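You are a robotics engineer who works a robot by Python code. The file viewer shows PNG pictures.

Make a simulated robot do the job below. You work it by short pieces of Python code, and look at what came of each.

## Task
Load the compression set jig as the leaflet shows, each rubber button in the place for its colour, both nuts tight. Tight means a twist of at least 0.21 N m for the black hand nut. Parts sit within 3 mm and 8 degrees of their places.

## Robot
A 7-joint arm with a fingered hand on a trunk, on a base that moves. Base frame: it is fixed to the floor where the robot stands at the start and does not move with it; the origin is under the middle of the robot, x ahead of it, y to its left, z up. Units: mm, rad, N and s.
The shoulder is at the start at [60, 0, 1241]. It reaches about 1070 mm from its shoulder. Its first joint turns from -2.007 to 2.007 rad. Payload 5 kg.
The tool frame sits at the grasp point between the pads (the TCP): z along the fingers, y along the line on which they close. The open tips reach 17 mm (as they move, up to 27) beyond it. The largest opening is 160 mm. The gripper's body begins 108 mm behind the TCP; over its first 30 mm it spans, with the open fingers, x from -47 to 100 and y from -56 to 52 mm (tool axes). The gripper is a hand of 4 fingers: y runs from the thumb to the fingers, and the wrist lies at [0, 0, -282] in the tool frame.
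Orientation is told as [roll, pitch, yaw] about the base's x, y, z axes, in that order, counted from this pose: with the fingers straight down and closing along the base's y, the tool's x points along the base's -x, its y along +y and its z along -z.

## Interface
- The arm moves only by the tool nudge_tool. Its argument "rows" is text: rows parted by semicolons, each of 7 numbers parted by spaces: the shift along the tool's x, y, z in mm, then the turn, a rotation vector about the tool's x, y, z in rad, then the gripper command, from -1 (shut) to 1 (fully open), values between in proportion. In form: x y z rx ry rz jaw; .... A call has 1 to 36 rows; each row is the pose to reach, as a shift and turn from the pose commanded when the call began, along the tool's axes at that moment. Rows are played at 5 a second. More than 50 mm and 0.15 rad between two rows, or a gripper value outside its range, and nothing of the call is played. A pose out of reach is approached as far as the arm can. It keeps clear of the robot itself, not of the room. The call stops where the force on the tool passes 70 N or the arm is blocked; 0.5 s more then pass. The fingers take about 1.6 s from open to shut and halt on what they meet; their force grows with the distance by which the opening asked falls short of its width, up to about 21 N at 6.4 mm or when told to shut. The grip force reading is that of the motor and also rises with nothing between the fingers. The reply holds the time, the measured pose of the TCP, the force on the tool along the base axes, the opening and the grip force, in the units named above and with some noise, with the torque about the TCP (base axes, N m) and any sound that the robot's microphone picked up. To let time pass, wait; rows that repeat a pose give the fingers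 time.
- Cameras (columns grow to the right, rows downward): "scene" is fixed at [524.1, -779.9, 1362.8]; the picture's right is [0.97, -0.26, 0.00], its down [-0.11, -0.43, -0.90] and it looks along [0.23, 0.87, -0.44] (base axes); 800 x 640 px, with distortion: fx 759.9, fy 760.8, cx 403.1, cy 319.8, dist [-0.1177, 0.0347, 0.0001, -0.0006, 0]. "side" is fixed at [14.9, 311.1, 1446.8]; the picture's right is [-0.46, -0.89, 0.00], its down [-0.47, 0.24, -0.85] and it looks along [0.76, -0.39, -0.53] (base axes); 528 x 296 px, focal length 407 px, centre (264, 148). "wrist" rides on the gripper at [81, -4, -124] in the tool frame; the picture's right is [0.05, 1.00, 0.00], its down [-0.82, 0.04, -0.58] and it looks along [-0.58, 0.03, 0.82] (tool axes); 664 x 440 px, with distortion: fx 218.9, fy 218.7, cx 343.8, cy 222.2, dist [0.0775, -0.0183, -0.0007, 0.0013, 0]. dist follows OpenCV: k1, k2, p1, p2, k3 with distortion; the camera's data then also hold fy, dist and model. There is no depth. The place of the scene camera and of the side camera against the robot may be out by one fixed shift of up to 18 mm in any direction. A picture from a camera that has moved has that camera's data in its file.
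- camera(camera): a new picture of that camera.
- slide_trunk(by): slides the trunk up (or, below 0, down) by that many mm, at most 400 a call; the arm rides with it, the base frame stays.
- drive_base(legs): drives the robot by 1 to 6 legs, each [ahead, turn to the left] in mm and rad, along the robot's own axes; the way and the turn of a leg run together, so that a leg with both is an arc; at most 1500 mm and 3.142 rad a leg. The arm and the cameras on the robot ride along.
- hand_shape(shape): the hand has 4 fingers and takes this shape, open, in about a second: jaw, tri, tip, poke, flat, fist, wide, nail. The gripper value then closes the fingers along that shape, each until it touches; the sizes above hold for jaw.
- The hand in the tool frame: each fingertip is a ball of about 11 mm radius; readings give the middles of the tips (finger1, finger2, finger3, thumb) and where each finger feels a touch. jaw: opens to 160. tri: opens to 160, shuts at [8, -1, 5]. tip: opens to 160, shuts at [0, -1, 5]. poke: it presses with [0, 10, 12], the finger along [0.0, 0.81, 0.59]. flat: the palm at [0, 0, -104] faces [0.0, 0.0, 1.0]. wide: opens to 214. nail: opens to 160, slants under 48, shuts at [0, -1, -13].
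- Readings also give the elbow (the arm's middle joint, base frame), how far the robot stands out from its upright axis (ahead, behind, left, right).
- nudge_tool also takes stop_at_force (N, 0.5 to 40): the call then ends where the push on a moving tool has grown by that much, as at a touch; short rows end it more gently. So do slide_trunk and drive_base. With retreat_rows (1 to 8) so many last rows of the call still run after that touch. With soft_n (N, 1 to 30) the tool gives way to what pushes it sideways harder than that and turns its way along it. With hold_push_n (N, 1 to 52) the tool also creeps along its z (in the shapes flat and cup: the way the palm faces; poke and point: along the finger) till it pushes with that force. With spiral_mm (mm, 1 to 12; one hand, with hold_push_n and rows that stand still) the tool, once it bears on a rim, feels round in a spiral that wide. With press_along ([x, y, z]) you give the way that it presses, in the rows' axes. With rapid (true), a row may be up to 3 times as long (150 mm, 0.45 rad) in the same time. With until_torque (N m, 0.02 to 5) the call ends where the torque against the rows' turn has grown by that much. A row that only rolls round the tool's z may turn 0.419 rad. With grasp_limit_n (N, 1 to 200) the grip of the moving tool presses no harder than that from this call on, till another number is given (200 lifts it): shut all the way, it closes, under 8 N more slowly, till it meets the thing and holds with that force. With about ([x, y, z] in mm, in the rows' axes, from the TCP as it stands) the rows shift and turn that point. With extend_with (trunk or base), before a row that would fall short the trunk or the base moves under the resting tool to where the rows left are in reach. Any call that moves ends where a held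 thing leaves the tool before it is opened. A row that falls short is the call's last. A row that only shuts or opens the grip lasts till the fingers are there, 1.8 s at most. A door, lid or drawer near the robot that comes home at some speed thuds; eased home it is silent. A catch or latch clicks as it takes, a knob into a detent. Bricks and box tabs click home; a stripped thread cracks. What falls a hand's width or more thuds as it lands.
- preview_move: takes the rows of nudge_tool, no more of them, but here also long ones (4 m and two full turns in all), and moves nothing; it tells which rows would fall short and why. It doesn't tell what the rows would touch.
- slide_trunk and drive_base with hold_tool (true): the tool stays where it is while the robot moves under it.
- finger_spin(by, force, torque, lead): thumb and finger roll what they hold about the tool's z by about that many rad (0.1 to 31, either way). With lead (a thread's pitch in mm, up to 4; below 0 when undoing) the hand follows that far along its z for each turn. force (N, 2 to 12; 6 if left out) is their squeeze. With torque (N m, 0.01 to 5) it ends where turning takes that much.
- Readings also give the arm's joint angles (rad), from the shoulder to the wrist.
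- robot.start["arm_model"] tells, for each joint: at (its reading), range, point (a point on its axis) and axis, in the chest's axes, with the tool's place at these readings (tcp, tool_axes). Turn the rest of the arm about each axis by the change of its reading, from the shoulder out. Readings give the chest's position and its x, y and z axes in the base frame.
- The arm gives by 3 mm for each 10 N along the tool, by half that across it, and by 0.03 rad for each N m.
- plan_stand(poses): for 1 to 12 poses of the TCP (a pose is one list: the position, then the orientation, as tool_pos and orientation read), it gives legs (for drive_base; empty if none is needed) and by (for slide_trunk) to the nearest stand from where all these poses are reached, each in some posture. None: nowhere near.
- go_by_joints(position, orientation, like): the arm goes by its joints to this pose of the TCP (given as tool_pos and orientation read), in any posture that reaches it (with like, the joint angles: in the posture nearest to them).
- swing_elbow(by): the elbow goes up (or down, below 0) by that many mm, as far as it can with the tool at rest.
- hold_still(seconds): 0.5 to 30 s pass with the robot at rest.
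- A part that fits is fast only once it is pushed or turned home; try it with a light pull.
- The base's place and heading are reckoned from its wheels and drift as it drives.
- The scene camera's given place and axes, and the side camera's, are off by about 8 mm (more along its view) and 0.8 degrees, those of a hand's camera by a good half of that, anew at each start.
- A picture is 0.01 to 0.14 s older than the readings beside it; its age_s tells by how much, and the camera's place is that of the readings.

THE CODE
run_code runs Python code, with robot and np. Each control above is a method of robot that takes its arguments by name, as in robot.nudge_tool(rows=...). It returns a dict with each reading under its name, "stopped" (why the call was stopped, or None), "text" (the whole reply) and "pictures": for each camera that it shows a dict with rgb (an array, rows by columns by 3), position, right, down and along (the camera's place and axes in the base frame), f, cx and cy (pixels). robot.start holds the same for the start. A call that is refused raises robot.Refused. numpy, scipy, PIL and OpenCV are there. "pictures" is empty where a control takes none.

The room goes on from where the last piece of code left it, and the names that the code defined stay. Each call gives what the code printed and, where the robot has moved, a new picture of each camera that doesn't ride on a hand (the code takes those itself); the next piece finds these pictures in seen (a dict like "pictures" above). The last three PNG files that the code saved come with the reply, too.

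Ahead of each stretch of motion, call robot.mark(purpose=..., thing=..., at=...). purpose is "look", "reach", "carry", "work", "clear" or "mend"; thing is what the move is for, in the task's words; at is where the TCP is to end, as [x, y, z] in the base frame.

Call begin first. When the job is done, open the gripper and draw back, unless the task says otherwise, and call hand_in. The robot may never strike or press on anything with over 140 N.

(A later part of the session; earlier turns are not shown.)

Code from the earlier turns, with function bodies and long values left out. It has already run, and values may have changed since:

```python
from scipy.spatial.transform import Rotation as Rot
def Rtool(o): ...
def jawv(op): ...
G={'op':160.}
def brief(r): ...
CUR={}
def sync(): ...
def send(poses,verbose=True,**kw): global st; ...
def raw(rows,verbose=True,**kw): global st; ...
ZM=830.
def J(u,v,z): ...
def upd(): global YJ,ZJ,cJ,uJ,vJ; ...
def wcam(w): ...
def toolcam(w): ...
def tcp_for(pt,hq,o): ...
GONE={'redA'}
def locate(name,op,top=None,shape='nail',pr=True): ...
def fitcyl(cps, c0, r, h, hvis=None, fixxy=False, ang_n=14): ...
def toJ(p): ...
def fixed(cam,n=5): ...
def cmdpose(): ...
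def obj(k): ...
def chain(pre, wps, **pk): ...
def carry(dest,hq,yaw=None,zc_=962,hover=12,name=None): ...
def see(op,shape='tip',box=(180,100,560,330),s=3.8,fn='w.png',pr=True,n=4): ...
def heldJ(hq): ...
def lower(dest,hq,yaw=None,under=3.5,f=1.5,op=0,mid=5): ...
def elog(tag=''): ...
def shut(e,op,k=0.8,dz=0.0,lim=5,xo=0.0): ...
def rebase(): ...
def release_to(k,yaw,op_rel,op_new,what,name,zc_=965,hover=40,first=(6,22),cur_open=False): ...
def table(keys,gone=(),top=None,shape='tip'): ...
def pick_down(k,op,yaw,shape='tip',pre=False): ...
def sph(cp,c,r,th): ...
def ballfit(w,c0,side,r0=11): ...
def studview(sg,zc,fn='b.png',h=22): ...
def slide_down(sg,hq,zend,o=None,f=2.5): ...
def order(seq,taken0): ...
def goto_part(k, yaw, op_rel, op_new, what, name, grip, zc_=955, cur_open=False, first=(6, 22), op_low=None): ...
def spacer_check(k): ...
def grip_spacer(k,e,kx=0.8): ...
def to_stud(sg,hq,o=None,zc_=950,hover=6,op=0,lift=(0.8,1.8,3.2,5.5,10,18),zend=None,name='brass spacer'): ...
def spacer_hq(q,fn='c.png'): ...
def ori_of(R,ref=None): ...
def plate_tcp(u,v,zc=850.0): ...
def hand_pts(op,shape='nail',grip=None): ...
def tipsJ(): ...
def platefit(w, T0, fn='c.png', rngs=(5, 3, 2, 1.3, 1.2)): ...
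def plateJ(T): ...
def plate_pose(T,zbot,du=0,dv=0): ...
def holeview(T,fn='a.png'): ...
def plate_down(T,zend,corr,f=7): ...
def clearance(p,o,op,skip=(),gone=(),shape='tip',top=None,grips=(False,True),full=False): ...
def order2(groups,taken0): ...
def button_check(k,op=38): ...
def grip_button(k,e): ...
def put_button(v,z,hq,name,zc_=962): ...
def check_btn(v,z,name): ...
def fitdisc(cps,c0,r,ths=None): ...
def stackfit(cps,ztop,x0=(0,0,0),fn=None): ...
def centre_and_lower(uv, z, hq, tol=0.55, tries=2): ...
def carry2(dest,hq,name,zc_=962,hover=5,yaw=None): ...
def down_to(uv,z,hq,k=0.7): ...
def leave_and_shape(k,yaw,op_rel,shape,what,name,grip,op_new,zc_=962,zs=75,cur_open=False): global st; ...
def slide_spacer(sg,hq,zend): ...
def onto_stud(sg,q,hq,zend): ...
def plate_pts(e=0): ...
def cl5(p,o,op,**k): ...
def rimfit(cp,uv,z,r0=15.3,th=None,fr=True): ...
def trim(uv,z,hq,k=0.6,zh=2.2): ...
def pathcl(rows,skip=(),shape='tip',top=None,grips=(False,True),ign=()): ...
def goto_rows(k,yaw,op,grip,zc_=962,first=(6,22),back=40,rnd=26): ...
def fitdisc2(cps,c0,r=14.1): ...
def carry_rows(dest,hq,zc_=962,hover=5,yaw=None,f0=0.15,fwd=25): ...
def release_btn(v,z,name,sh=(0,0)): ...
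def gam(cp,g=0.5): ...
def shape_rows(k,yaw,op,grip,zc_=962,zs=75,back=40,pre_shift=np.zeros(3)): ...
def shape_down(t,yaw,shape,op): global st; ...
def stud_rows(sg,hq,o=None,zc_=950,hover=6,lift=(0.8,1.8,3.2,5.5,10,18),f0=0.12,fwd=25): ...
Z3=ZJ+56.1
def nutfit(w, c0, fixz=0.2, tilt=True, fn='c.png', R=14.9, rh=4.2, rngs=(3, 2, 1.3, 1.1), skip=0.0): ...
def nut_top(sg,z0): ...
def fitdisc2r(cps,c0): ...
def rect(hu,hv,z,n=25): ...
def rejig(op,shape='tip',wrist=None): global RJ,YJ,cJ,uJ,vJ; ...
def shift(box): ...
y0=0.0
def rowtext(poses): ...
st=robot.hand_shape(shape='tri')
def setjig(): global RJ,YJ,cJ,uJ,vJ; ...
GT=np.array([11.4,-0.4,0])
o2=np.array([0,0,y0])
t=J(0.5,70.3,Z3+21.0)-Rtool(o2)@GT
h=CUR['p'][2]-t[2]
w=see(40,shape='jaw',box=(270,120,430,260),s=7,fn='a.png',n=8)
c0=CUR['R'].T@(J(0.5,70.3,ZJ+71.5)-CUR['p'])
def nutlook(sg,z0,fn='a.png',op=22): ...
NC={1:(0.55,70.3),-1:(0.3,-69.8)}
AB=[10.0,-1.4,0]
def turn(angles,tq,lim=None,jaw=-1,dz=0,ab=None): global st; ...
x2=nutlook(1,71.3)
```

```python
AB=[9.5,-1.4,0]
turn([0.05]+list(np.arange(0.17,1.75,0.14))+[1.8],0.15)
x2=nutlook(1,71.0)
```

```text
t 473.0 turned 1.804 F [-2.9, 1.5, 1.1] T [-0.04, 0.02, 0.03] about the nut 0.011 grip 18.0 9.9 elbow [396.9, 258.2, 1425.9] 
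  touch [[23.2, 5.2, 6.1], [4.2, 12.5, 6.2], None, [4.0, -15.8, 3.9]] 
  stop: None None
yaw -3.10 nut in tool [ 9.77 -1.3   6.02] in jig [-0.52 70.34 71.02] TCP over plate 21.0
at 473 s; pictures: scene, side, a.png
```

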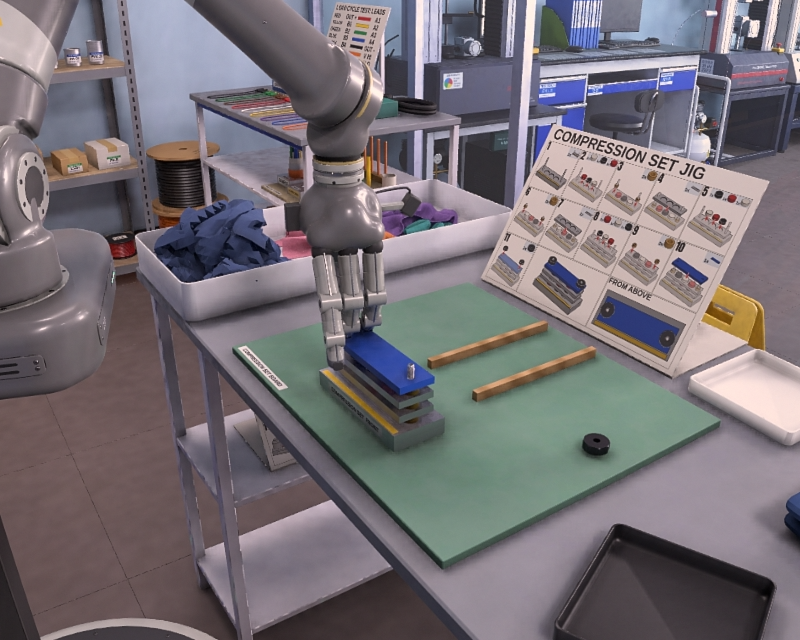

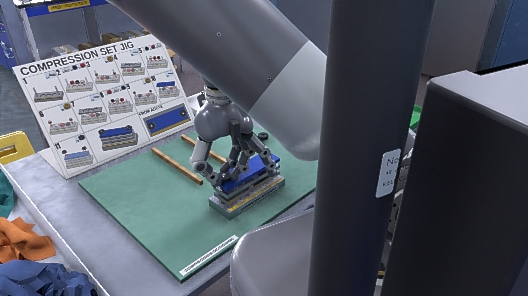

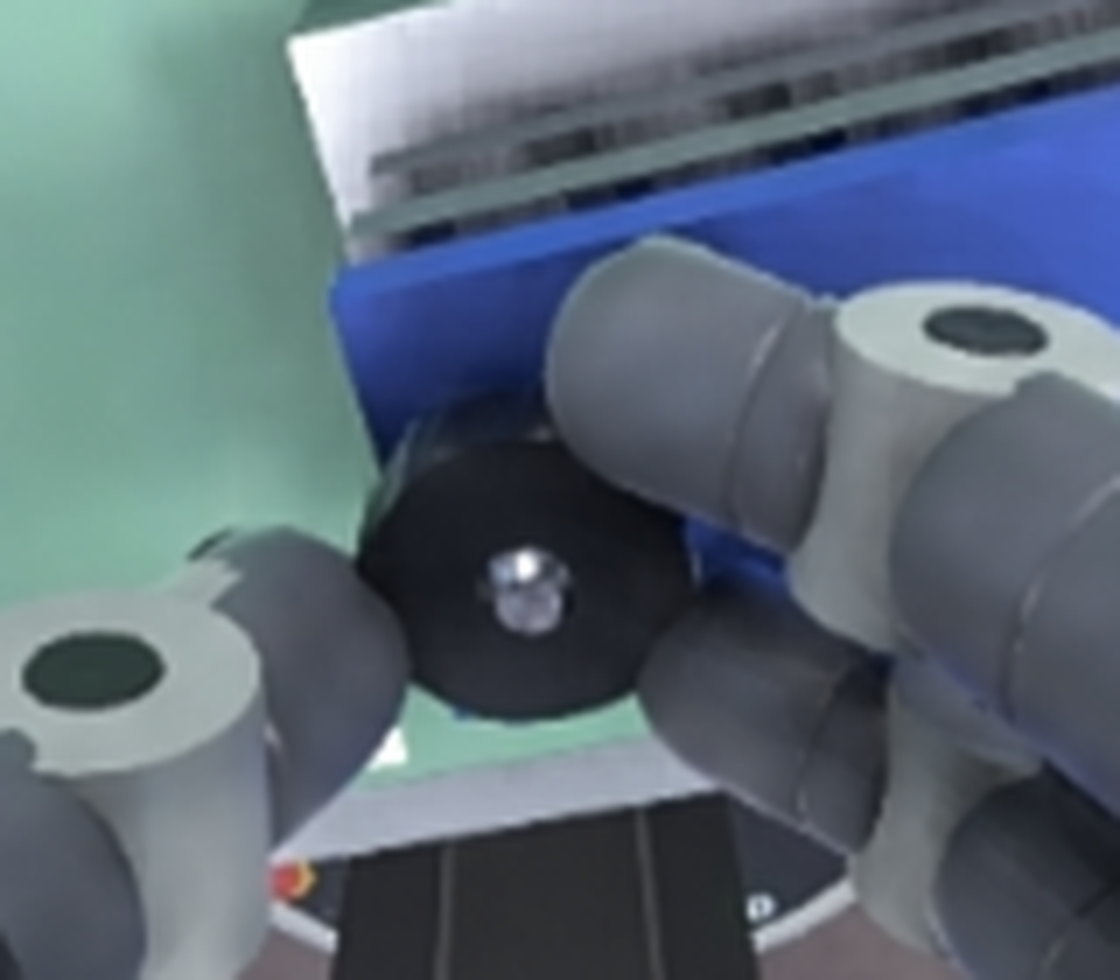

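```python
def windback(a,ab,dxy=(0,0),dz=0.0,op=44,up=3.0):
    global st
    y=CUR['o'][2];j=jawv(op);n=int(np.ceil(a/0.26))+2;f=np.linspace(0,1,n+1)[1:];f=0.6*f+0.4*(3*f**2-2*f**3)
    Rz=Rot.from_rotvec([0,0,-a]).as_matrix();sh=Rz@np.r_[dxy,0]
    rows=['0 0 0 0 0 0 %.4f'%j]+['%.2f %.2f %.2f 0 0 %.4f %.4f'%(sh[0]*k,sh[1]*k,-up*min(1,(i+1)/2),-a*k,j) for i,k in enumerate(f)]
    rows+=['%.2f %.2f %.2f 0 0 %.4f %.4f'%(sh[0],sh[1],z,-a,j) for z in(-up*0.6,-up*0.25+dz*0.5,dz)]
    st=robot.nudge_tool(rows=';'.join(rows),about=list(ab));CUR['yt']=y+a;G['op']=op;sync();print('t',st['time_s'],st['stopped'],st['ft_force'],st['touch'],st['elbow'])
windback(3.1,AB)
x2=nutlook(1,70.9,op=44)
```

```text
Traceback (most recent call last):
  File "code153", line 8, in <module>
    windback(3.1,AB)
    ~~~~~~~~^^^^^^^^
  File "code153", line 7, in windback
    st=robot.nudge_tool(rows=';'.join(rows),about=list(ab));CUR['yt']=y+a;G['op']=op;sync();print('t',st['time_s'],st['stopped'],st['ft_force'],st['touch'],st['elbow'])
Refused: row 3 steps farther than a row can; nothing moved
at 473 s; pictures: scene, side
```

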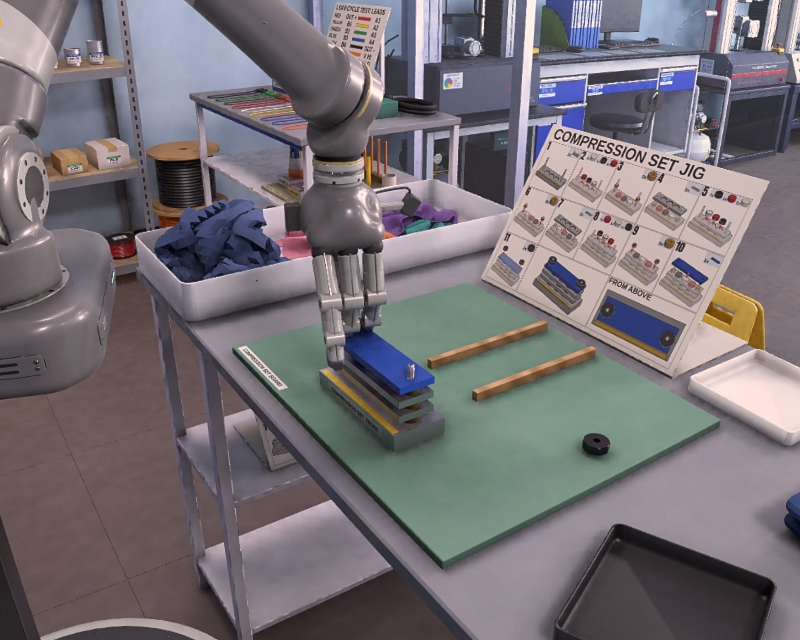

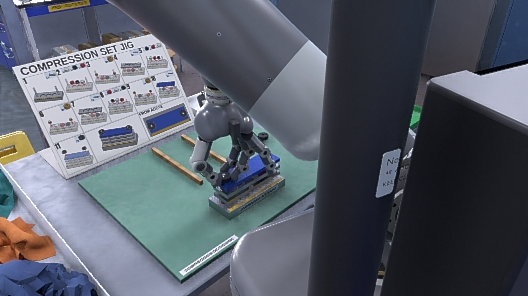

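```python
def windback(a,ab,dxy=(0,0),dz=0.0,op=44,up=3.0):
    global st
    y=CUR['o'][2];j=jawv(op);n=int(np.ceil((a-0.14)/0.146));an=np.r_[0.07,0.07+(a-0.14)*np.arange(1,n+1)/n,a-0.02]
    Rz=Rot.from_rotvec([0,0,-a]).as_matrix();sh=Rz@np.r_[dxy,0]
    zs=[-up*min(1,(i+1)/2) for i in range(len(an))];zs[-1]=-up*0.7
    rows=['0 0 0 0 0 0 %.4f'%j]+['%.2f %.2f %.2f 0 0 %.4f %.4f'%(sh[0]*k/a,sh[1]*k/a,z,-k,j) for k,z in zip(an,zs)]
    rows+=['%.2f %.2f %.2f 0 0 %.4f %.4f'%(sh[0],sh[1],z,-a,j) for z in(-up*0.3+dz*0.5,dz)]
    st=robot.nudge_tool(rows=';'.join(rows),about=list(ab));CUR['yt']=y+a;G['op']=op;sync();print('t',st['time_s'],st['stopped'],st['ft_force'],st['touch'],st['elbow'])
windback(3.1,AB)
x2=nutlook(1,70.9,op=44)
```

```text
Traceback (most recent call last):
  File "code154", line 9, in <module>
    windback(3.1,AB)
    ~~~~~~~~^^^^^^^^
  File "code154", line 8, in windback
    st=robot.nudge_tool(rows=';'.join(rows),about=list(ab));CUR['yt']=y+a;G['op']=op;sync();print('t',st['time_s'],st['stopped'],st['ft_force'],st['touch'],st['elbow'])
                                                                                                                                                ~~^^^^^^^^^
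KeyError: 'touch'
at 479 s; pictures: scene, side
```

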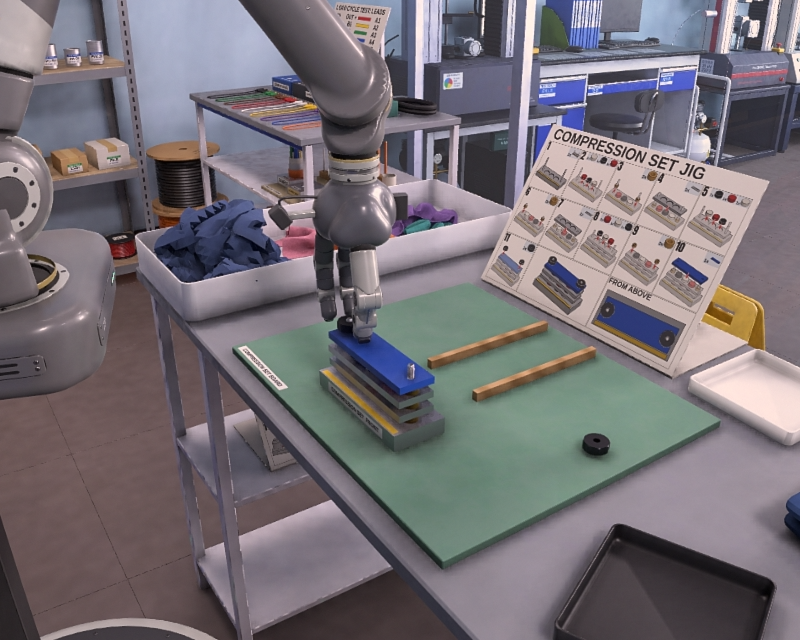

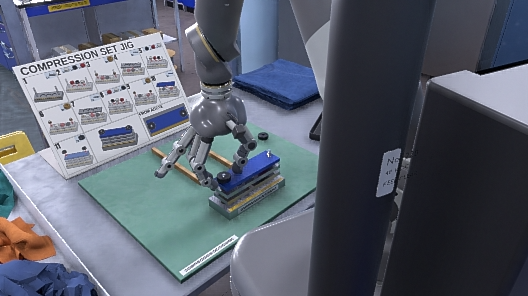

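```python
def windback(a,ab,dxy=(0,0),dz=0.0,op=44,up=3.0):
    global st
    y=CUR['o'][2];j=jawv(op);n=int(np.ceil((a-0.14)/0.146));an=np.r_[0.07,0.07+(a-0.14)*np.arange(1,n+1)/n,a-0.02]
    Rz=Rot.from_rotvec([0,0,-a]).as_matrix();sh=Rz@np.r_[dxy,0]
    zs=[-up*min(1,(i+1)/2) for i in range(len(an))];zs[-1]=-up*0.7
    rows=['0 0 0 0 0 0 %.4f'%j]+['%.2f %.2f %.2f 0 0 %.4f %.4f'%(sh[0]*k/a,sh[1]*k/a,z,-k,j) for k,z in zip(an,zs)]
    rows+=['%.2f %.2f %.2f 0 0 %.4f %.4f'%(sh[0],sh[1],z,-a,j) for z in(-up*0.3+dz*0.5,dz)]
    st=robot.nudge_tool(rows=';'.join(rows),about=list(ab));CUR['yt']=y+a;G['op']=op;sync();print('t',st['time_s'],st['stopped'],st['ft_force'],st.get('touch'),st['elbow'])
print(st['text']);x2=nutlook(1,70.9,op=44)
```

```text
time_s: 479.3
tool_pos: [690.1, 66.7, 933.7]
orientation: [-0.001, -0.001, 0.003]
ft_force: [0.4, -0.6, 0.4]
torque: [0.0, 0.0, 0.0]
opening: 44.1
finger_force: 0.1
shape: tri
fingertips: [[29.4, 32.4, 6.3], [0.3, 32.9, 5.8], [-29.5, 123.6, -13.6], [-0.1, -34.4, 3.7]]
joint angles: [-0.724, 0.33, -0.62, 2.25, 0.122, 0.749, -1.892]
elbow: [423.2, 87.4, 1508.4]
joints allow a turn about the tool's z of: [6.283, -1.396]
trunk travel left (down, up): [-761.0, 229.0]
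robot x, y, heading: [231.6, -0.0, 0.0]
stands out: [515.0, 302.0, 345.0, 345.0]
chest position: [232.3, 1.2, 1152.4]
chest axes: [[1.0, 0.0027, -0.0001], [-0.0027, 1.0, -0.0001], [0.0001, 0.0001, 1.0]]
yaw 0.00 nut in tool [9.9  0.4  7.93] in jig [ 1.2  69.99 70.91] TCP over plate 22.74
at 479 s; pictures: a.png
```

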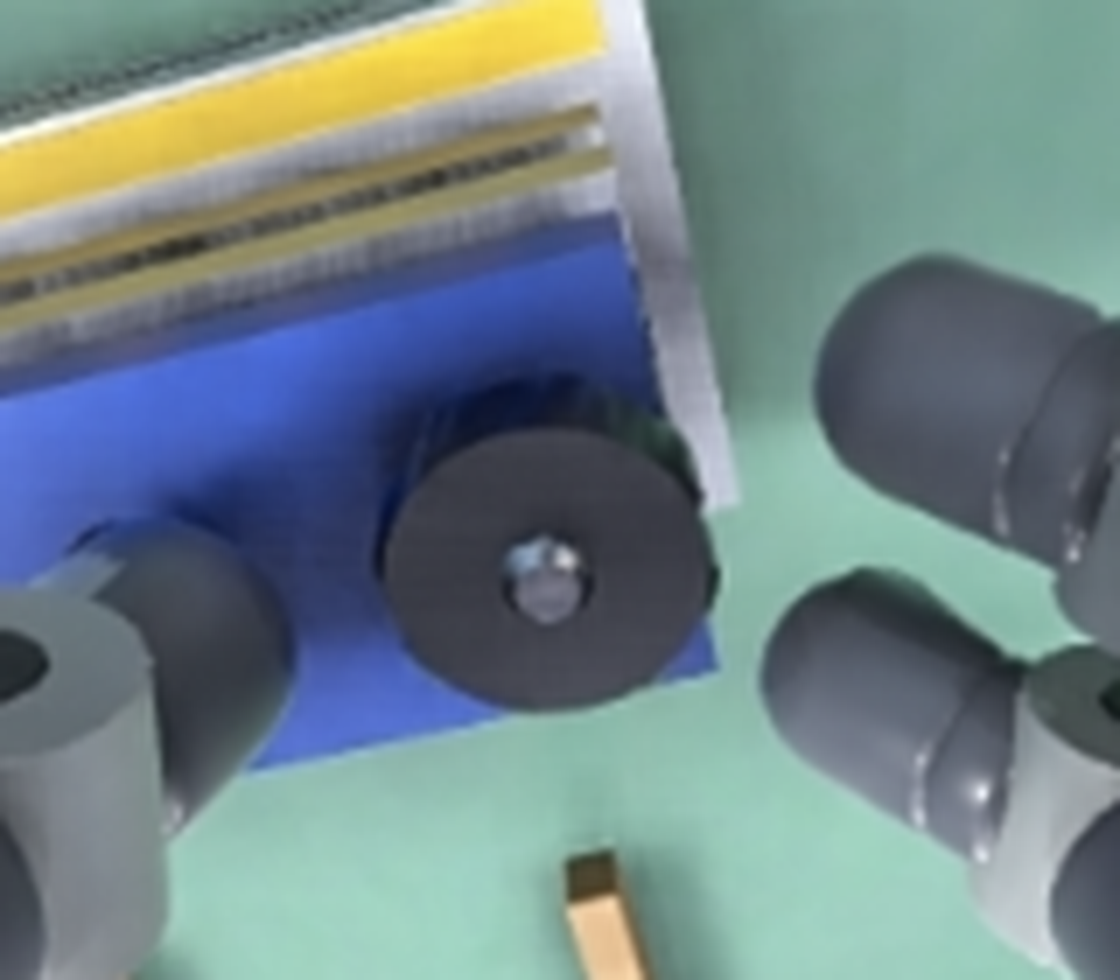

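```python
elog()
raw('0 0.7 0.2 0 0 0 -1',grasp_limit_n=12,verbose=False)
x2=nutlook(1,70.9,fn=None)
AB=[9.6,-0.9,0]
turn([0,0.03,0.1]+list(np.arange(0.2,2.85,0.11))+[2.9],0.15)
x2=nutlook(1,70.6)
```

```text
cmd [690.   67.3 933.3] seen-cmd [-0.01  0.08  0.64] [-0.001  0.001  0.004] tool_pos-cmd [ 0.1 -0.6  0.4]
yaw 0.00 nut in tool [10.37 -0.71  6.72] in jig [ 1.1  70.86 70.91] TCP over plate 21.53
t 487.1 turned 2.898 F [0.1, 0.9, 0.1] T [-0.01, 0.01, 0.06] about the nut 0.052 grip 17.6 11.8 elbow [399.8, 242.3, 1438.5] 
  touch [[23.3, 5.9, 6.0], [2.7, 12.8, 5.7], None, [4.6, -13.8, 4.3]] 
  stop: None None
yaw -2.90 nut in tool [ 9.75 -0.57  6.21] in jig [-0.7  70.72 70.61] TCP over plate 20.74
at 487 s; pictures: scene, side, a.png
```

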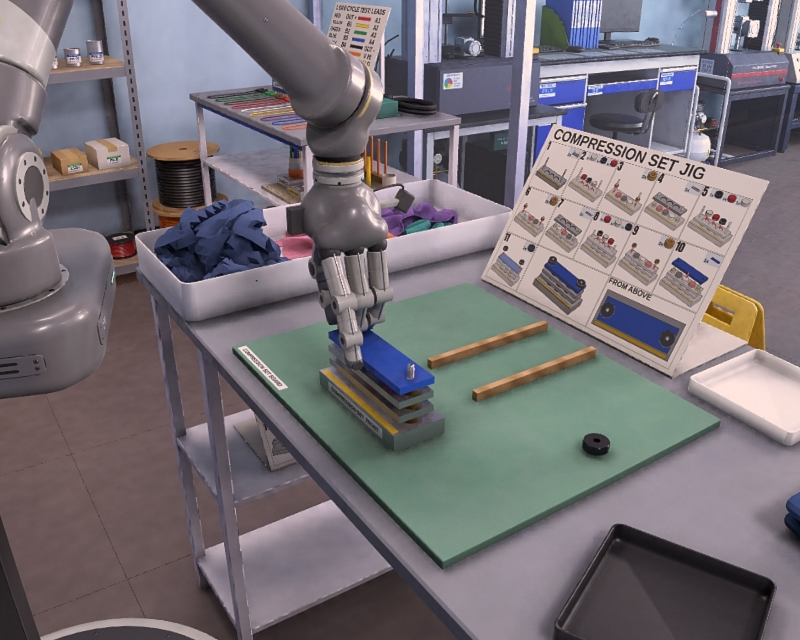

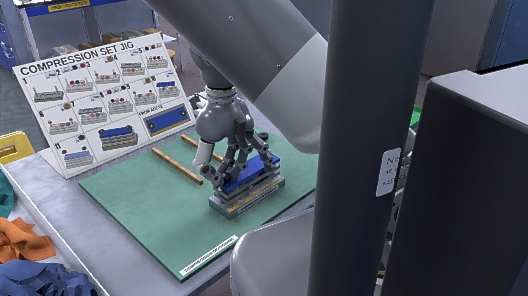

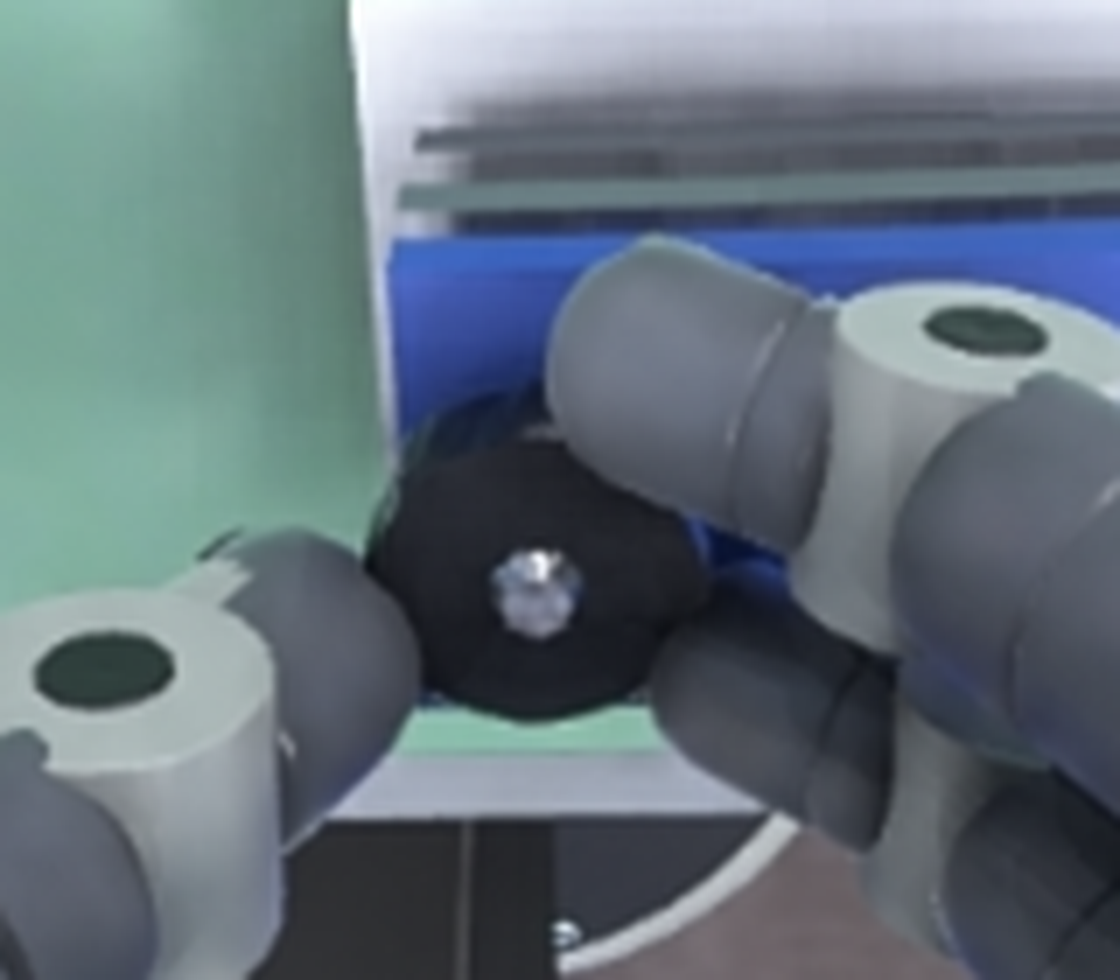

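```python
turn(list(np.arange(0.03,1.3,0.06)),0.2,lim=16)
x2=nutlook(1,70.4);print(st['text'])
```

```text
t 493.1 turned 1.162 F [-0.7, -0.4, -0.2] T [-0.02, 0.01, 0.13] about the nut 0.138 grip 15.8 15.9 elbow [395.8, 318.3, 1349.4] 
  touch [[23.6, 6.1, 6.0], [1.9, 13.1, 5.9], None, [5.2, -13.5, 4.0]] 
  stop: stopped in row 21: the torque grew by the amount asked; the commanded pose is now the measured one None
yaw -4.06 nut in tool [10.5   0.12  5.04] in jig [-0.01 70.44 70.42] TCP over plate 19.38
time_s: 493.1
tool_pos: [674.5, 75.9, 932.4]
orientation: [0.002, 0.0, 2.225]
ft_force: [-0.7, -0.4, -0.2]
torque: [-0.02, 0.01, 0.13]
opening: 15.8
finger_force: 15.9
shape: tri
fingertips: [[30.0, 7.7, 5.8], [0.0, 21.5, 5.9], [-29.7, 94.7, 4.8], [-0.4, -23.3, 4.1]]
touch: [[23.6, 6.1, 6.0], [1.9, 13.1, 5.9], -, [5.2, -13.5, 4.0]]
joint angles: [-1.372, 1.025, -1.508, 2.29, 0.778, 1.393, 1.274]
elbow: [395.8, 318.3, 1349.4]
joints allow a turn about the tool's z of: [2.443, -5.411]
trunk travel left (down, up): [-760.0, 230.0]
robot x, y, heading: [231.6, -0.0, 0.0]
stands out: [519.0, 302.0, 406.0, 345.0]
chest position: [232.7, 2.0, 1151.6]
chest axes: [[1.0, 0.0027, -0.0001], [-0.0027, 1.0, -0.0001], [0.0001, 0.0001, 1.0]]
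stopped in row 21: the torque grew by the amount asked; the commanded pose is now the measured one
at 493 s; pictures: scene, side, a.png
```

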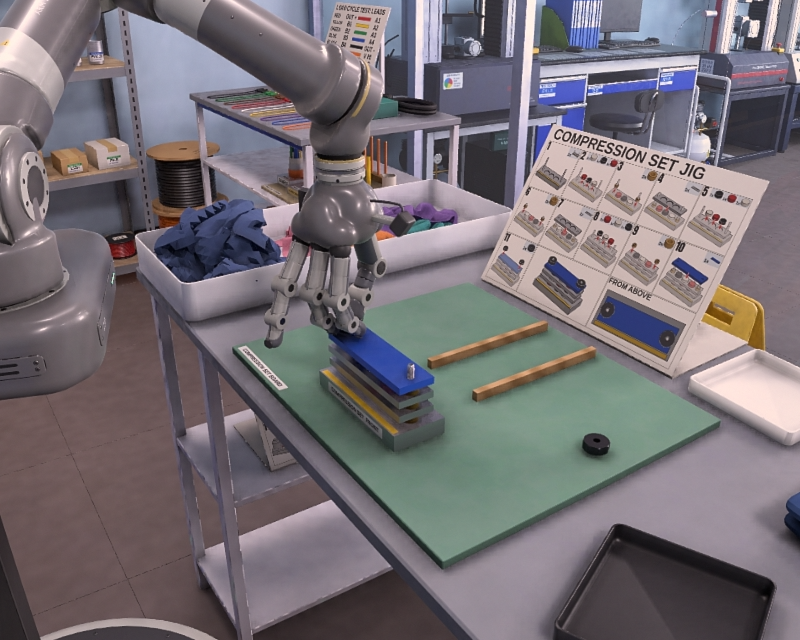

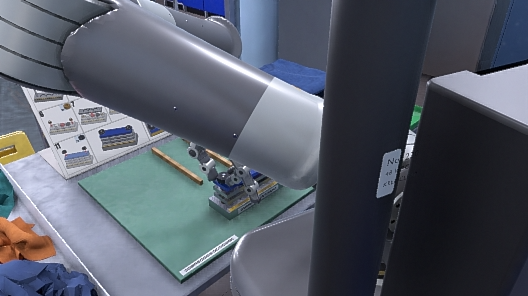

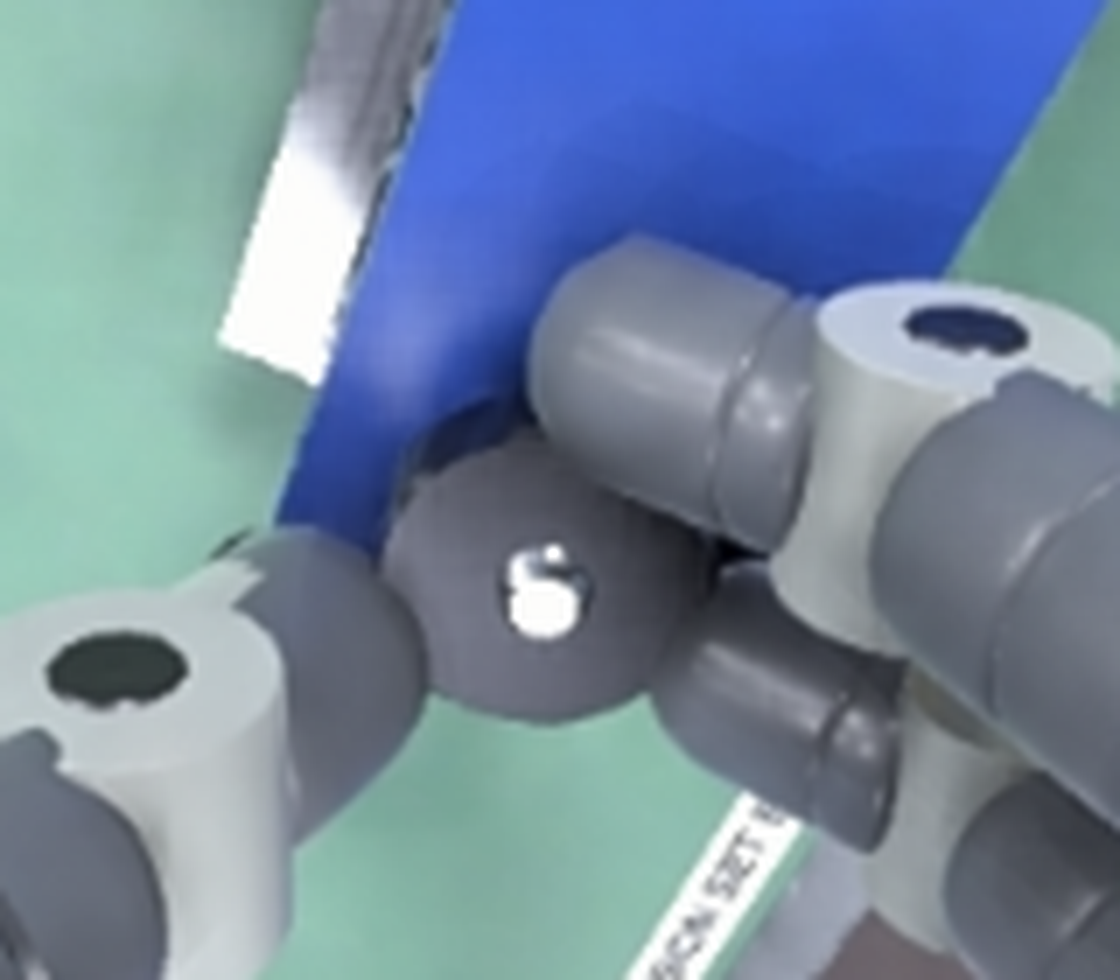

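```python
r=robot.camera(camera='wrist');print([k for k in r]);print(r['text'][:500])
r=robot.preview_move(rows='0 0 0 0 0 0.1 -1');print([k for k in r])
```

```text
['stopped', 'text', 'taken', 'pictures']
taken
['stopped', 'text', 'every row is in reach', 'fingertips at the last pose, as now bent (base frame)', 'pictures']
at 493 s; pictures: scene, side
```

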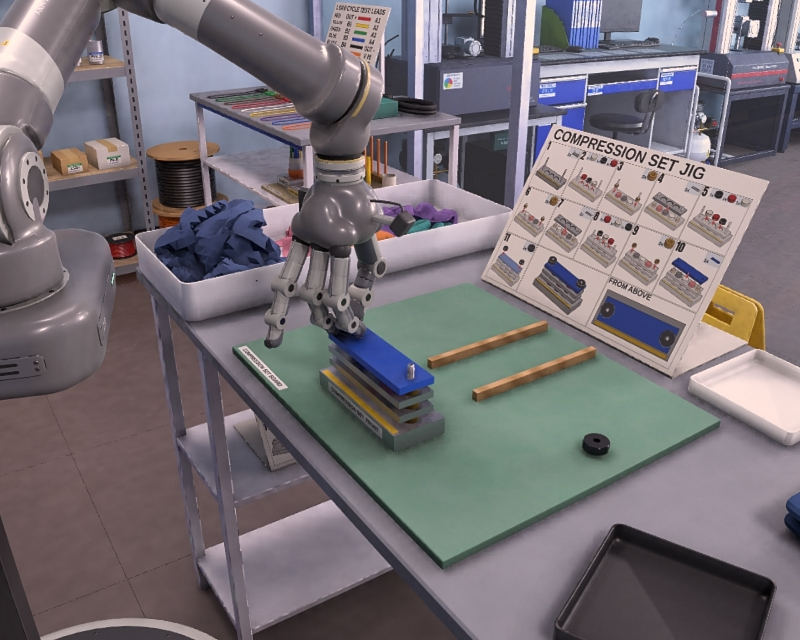

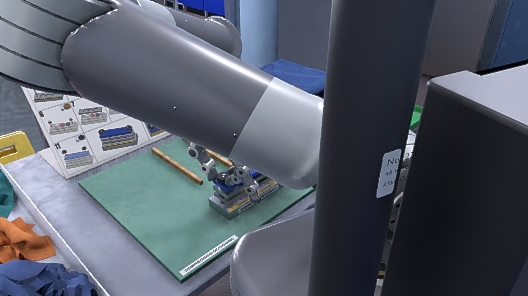

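```python
AB=[9.2,0.0,0]
turn([0.0,0.02,0.04,0.06,0.08,0.10,0.12,0.14,0.15],0.22,lim=21)
x2=nutlook(1,70.4);print(st['text'])
```

```text
t 496.4 turned 0.148 F [0.3, 0.3, -0.2] T [-0.01, 0.03, 0.36] about the nut 0.356 grip 16.1 20.9 elbow [395.4, 326.8, 1341.6] 
  touch [[22.7, 5.9, 4.8], [2.2, 14.2, 6.8], None, [5.2, -13.9, 3.9]] 
  stop: None None
yaw -4.20 nut in tool [10.    0.36  5.86] in jig [-0.18 70.34 70.42] TCP over plate 20.18
time_s: 496.4
tool_pos: [675.7, 76.7, 931.6]
orientation: [0.0, -0.001, 2.08]
ft_force: [0.3, 0.3, -0.2]
torque: [-0.01, 0.03, 0.36]
opening: 16.1
finger_force: 20.9
shape: tri
fingertips: [[30.6, 6.6, 5.9], [0.0, 21.5, 5.9], [-29.7, 94.7, 4.8], [-0.5, -21.8, 3.0]]
touch: [[22.7, 5.9, 4.8], [2.2, 14.2, 6.8], -, [5.2, -13.9, 3.9]]
joint angles: [-1.374, 1.061, -1.524, 2.286, 0.785, 1.435, 1.391]
elbow: [395.4, 326.8, 1341.6]
joints allow a turn about the tool's z of: [2.269, -5.585]
trunk travel left (down, up): [-760.0, 230.0]
robot x, y, heading: [231.6, -0.0, 0.0]
stands out: [519.0, 302.0, 413.0, 345.0]
chest position: [232.8, 2.1, 1151.6]
chest axes: [[1.0, 0.0027, -0.0002], [-0.0027, 1.0, -0.0002], [0.0002, 0.0002, 1.0]]
at 496 s; pictures: scene, side, a.png
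```

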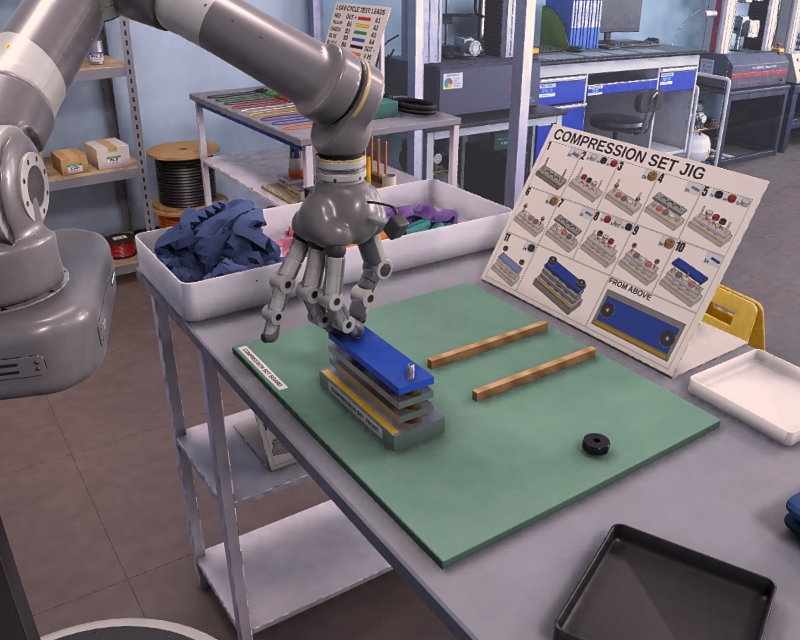

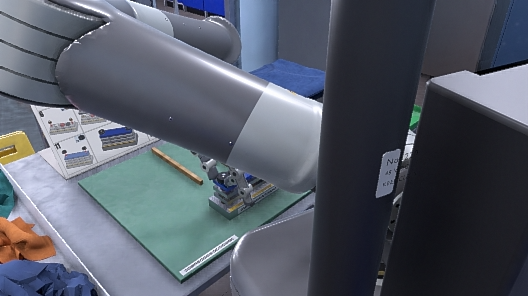

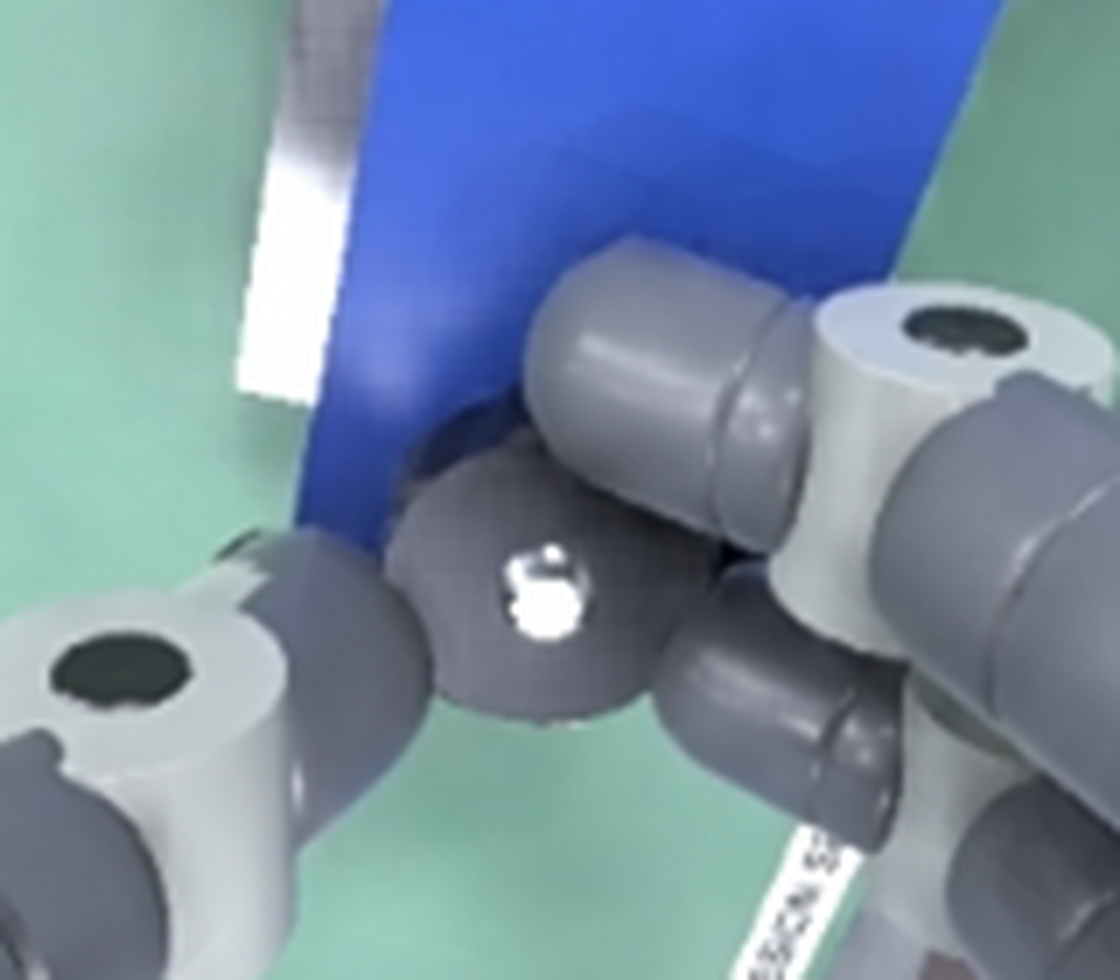

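```python
robot.mark(purpose='clear',thing='black hand nut',at=np.r_[CUR['p'][:2],965].round(1).tolist())
raw('0 0 0 0 0 0 %.4f'%jawv(44),verbose=False);print(st['torque'],st.get('touch'),st.get('sound'))
BIAS=np.array([-0.9,-0.4,-1.2]);GN=[11.0,-0.7,20.1]
t,rows=goto_rows('nutB',-1.5,44,GN,zc_=966,first=(6,18),back=30)
m=pathcl(rows,skip=('nutB',),top=Z3);print(len(rows))
def send2(poses,**kw):
    global st
    st=robot.nudge_tool(rows=rowtext(poses),**kw);G['op']=poses[-1][2];CUR['yt']=poses[-1][1][2];sync();brief(st);print('   elbow',st['elbow']);return st
if m>5 and len(rows)<=36:
    robot.mark(purpose='reach',thing='black hand nut',at=t.round(1).tolist());send2(rows)
    w=see(44,shape='jaw',box=(270,120,430,260),s=7,fn='a.png',n=8);e=CUR['R'].T@(obj('nutB')-CUR['p']);print(e.round(2))
    x=nutfit(w,e-[0,0,14.6],tilt=False,fixz=0.05,fn=None);print(x.round(2));elog()
    sc=fixed('scene',16);sd=fixed('side',16);q,P=fitdisc2([gam(sc),gam(sd)],J(0.3,70.3,ZJ+70.5),15.05);print('left nut top',toJ(q[:3]).round(2),q[3:].round(3));stackfit([sc,sd],Z3)
```

```text
[0.0, -0.01, 0.03] None None
0:stack 11 | 1:stud1 22 | 2:stud1 28 | 3:stud1 30 | 4:stud1 36 | 5:stack 37 | 6:stud-1 30 | 7:stud-1 27 | 8:stack 36 | 9:stud-1 34 | 10:stack 42 | 11:stack 48 | 12:stack 55 | 13:stack 60 | 14:stack 62 | 15:stack 65 | 16:stack 67 | 17:stack 71 | 18:stack 78 | 19:stack 88 | 20:stack 99 | 21:stack 112 | 22:stack 126 | 23:wtray 111 | 24:wtray 81 | 25:wtray 75 | 26:wtray 72 | 27:wtray 70 | 28:wtray 68 | 29:wtray 68 | 30:wtray 67 | 31:wtray 67
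32
t 504.7 pos [928.2, -161.7, 850.8] ori [-0.001, -0.003, -1.5] F [0.1, 0.8, 0.3] T [-0.01, 0.01, 0.0] open 44.6 ff 0.1 stop None
   tips [[29.7, 32.3, 5.9], [0.2, 33.1, 5.9], [-29.7, 124.6, -14.6], [0.3, -34.5, 3.9]]
   > joints allow a turn about the tool's z of: [4.712, -2.618]
   elbow [638.6, 19.6, 1331.8]
W153 seen [ 925.96 -161.81  849.92] [ 0.001 -0.005 -1.502] minus reported [ 0.02 -1.34  0.52]
[11.62 -0.5  19.86]
[11.47 -0.12  5.26  0.   -0.   15.02  4.16]
 cmd [ 927.  -161.1  851.4] seen-cmd [-1.08 -0.69 -1.47] [-0.006 -0.001 -0.002] tool_pos-cmd [ 1.2 -0.6 -0.6]
left nut top [ 0.21 70.12 70.45] [0.007 0.02  0.151 0.099]
plate on the studs: du,dv,yaw,dz [-0.013  0.331 -0.002 -0.091]
at 505 s; pictures: scene, side, a.png
```

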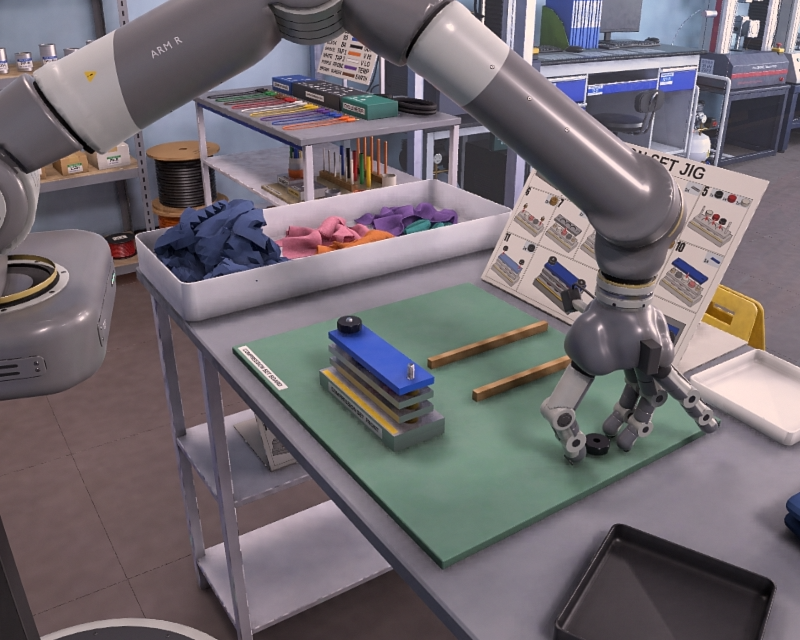

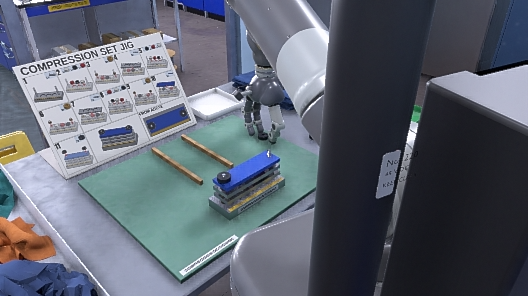

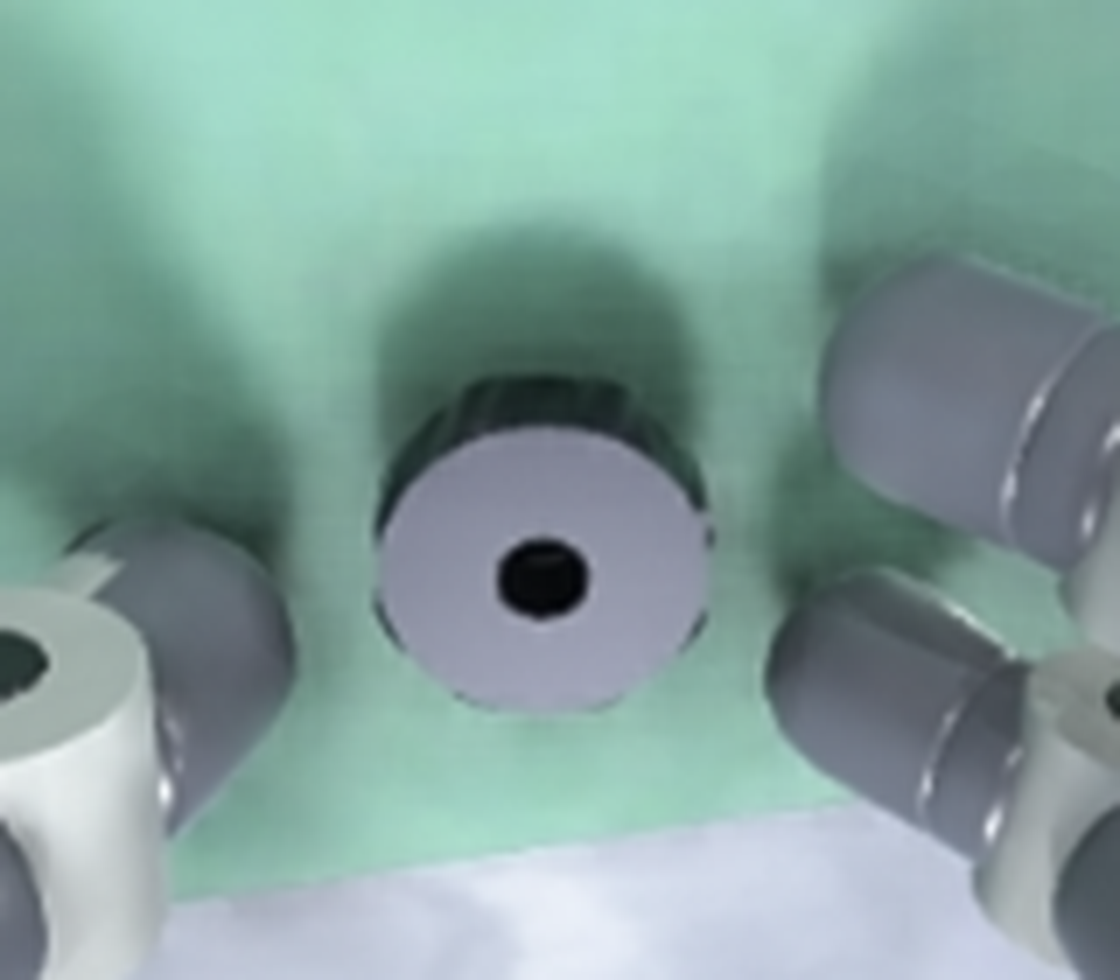

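```python
raw('0 0 0 0 0 0 -1',grasp_limit_n=8);GONE.add('nutB')
w=see(20,shape='jaw',box=(270,120,430,260),s=7,fn='a.png',n=8);x=nutfit(w,[11,-0.5,CUR['p'][2]-ZM-14.6],tilt=True,fixz=0.1,fn=None,skip=0.3);print(x.round(3))
```

```text
t 506.2 pos [928.3, -161.6, 851.0] ori [0.001, -0.003, -1.5] F [-0.5, 0.6, 0.5] T [0.0, 0.0, 0.0] open 22.1 ff 2.1 stop None
   tips [[30.0, 16.1, 7.2], [0.0, 22.3, 5.7], [-29.7, 124.6, -14.6], [-0.5, -25.6, 4.5]]
   > mean force: [-0.05, -0.36, -0.21]
   > touch: [[21.7, 10.9, 7.0], -, -, -]
   > joints allow a turn about the tool's z of: [4.712, -2.618]
   cam pose [ 926.  -160.3  849.7] [ 0.002 -0.004 -1.502]
W154 seen [ 925.55 -160.42  850.29] [ 0.001 -0.004 -1.502] minus reported [-0.46 -0.17  0.59]
[12.97  -0.018  5.685 -0.01   0.001 15.026  4.194]
at 506 s; pictures: scene, side, a.png
```

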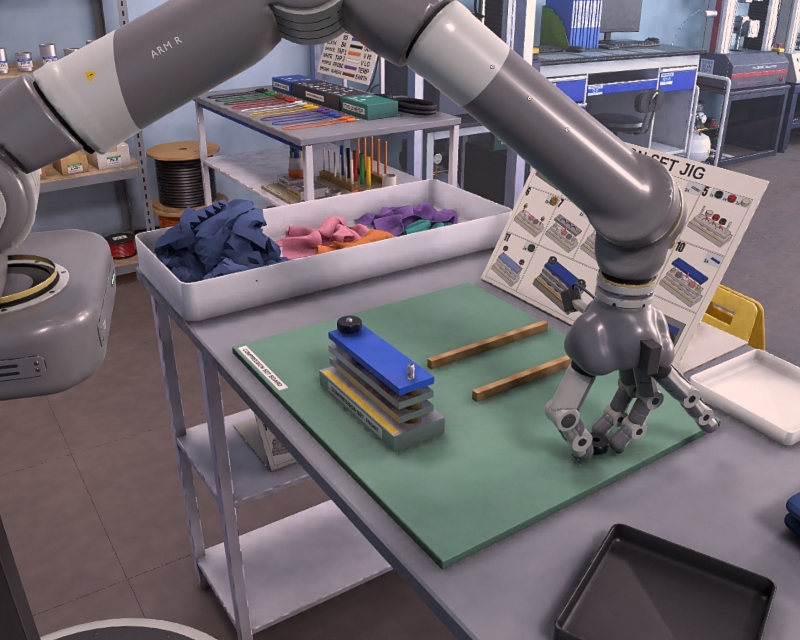

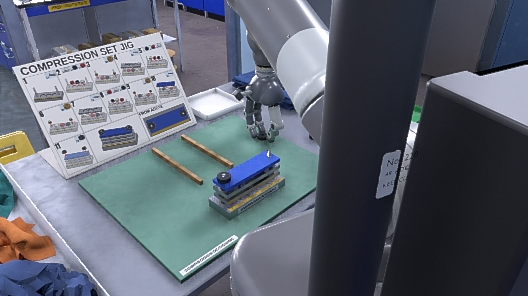

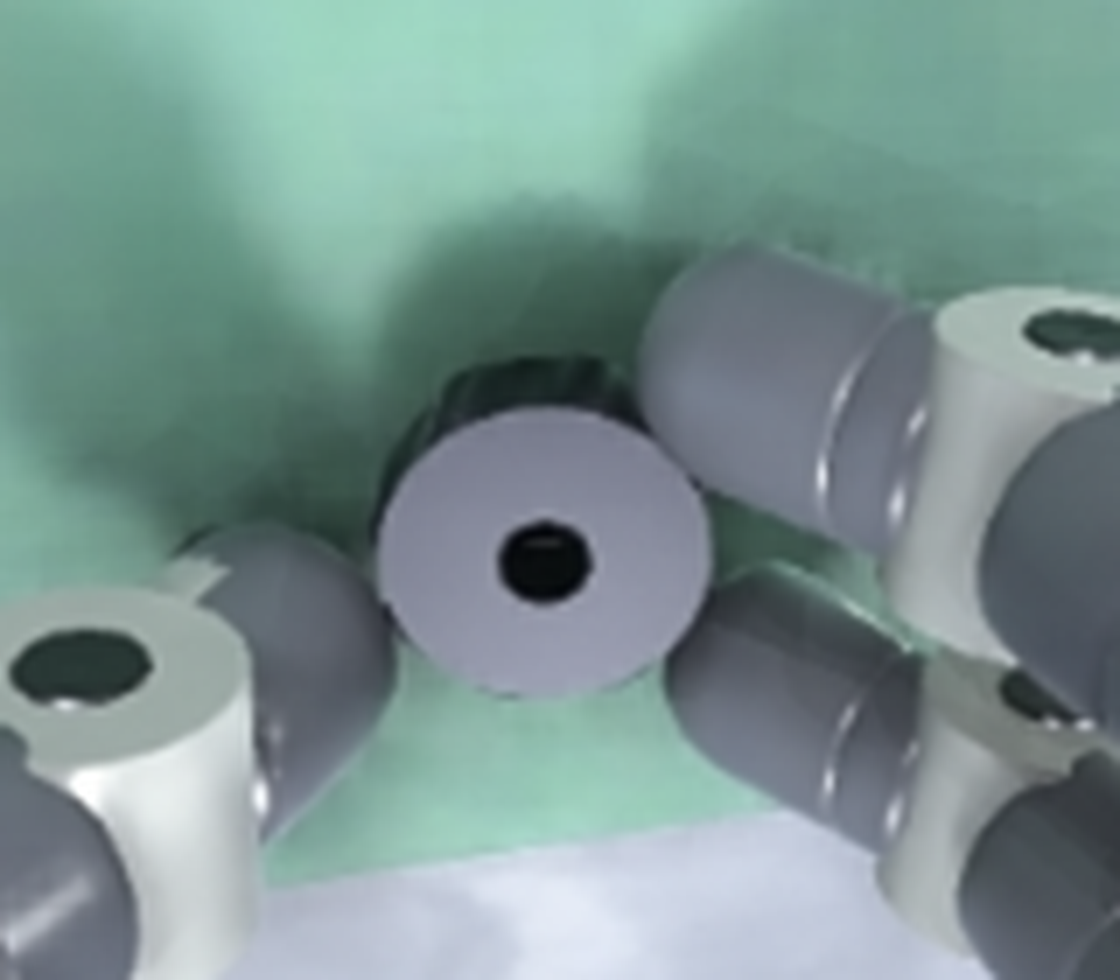

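```python
st=robot.hold_still(seconds=0.7);brief(st);sync()
w=see(20,shape='jaw',box=(270,120,430,260),s=7,fn='a.png',n=8);x=nutfit(w,[12.5,-0.5,CUR['p'][2]-ZM-14.6],tilt=True,fixz=0.1,fn=None,skip=0.3);print(x.round(3))
```

```text
t 506.9 pos [928.1, -161.7, 851.0] ori [0.001, -0.003, -1.5] F [0.0, 0.2, 0.1] T [-0.02, 0.03, -0.01] open 20.5 ff 5.7 stop None
   tips [[30.4, 14.9, 5.5], [0.2, 21.5, 5.8], [-30.4, 114.1, -6.4], [0.3, -24.0, 3.5]]
   > mean force: [0.07, -0.26, -0.13]
   > touch: [[23.0, 9.4, 5.5], [5.0, 13.0, 6.2], -, [2.4, -12.6, 3.9]]
W155 seen [ 925.41 -160.67  850.16] [ 0.001 -0.005 -1.502] minus reported [-0.47 -0.18  0.64]
[12.163  0.035  5.56   0.025  0.016 15.038  4.213]
at 507 s; pictures: scene, side, a.png
```

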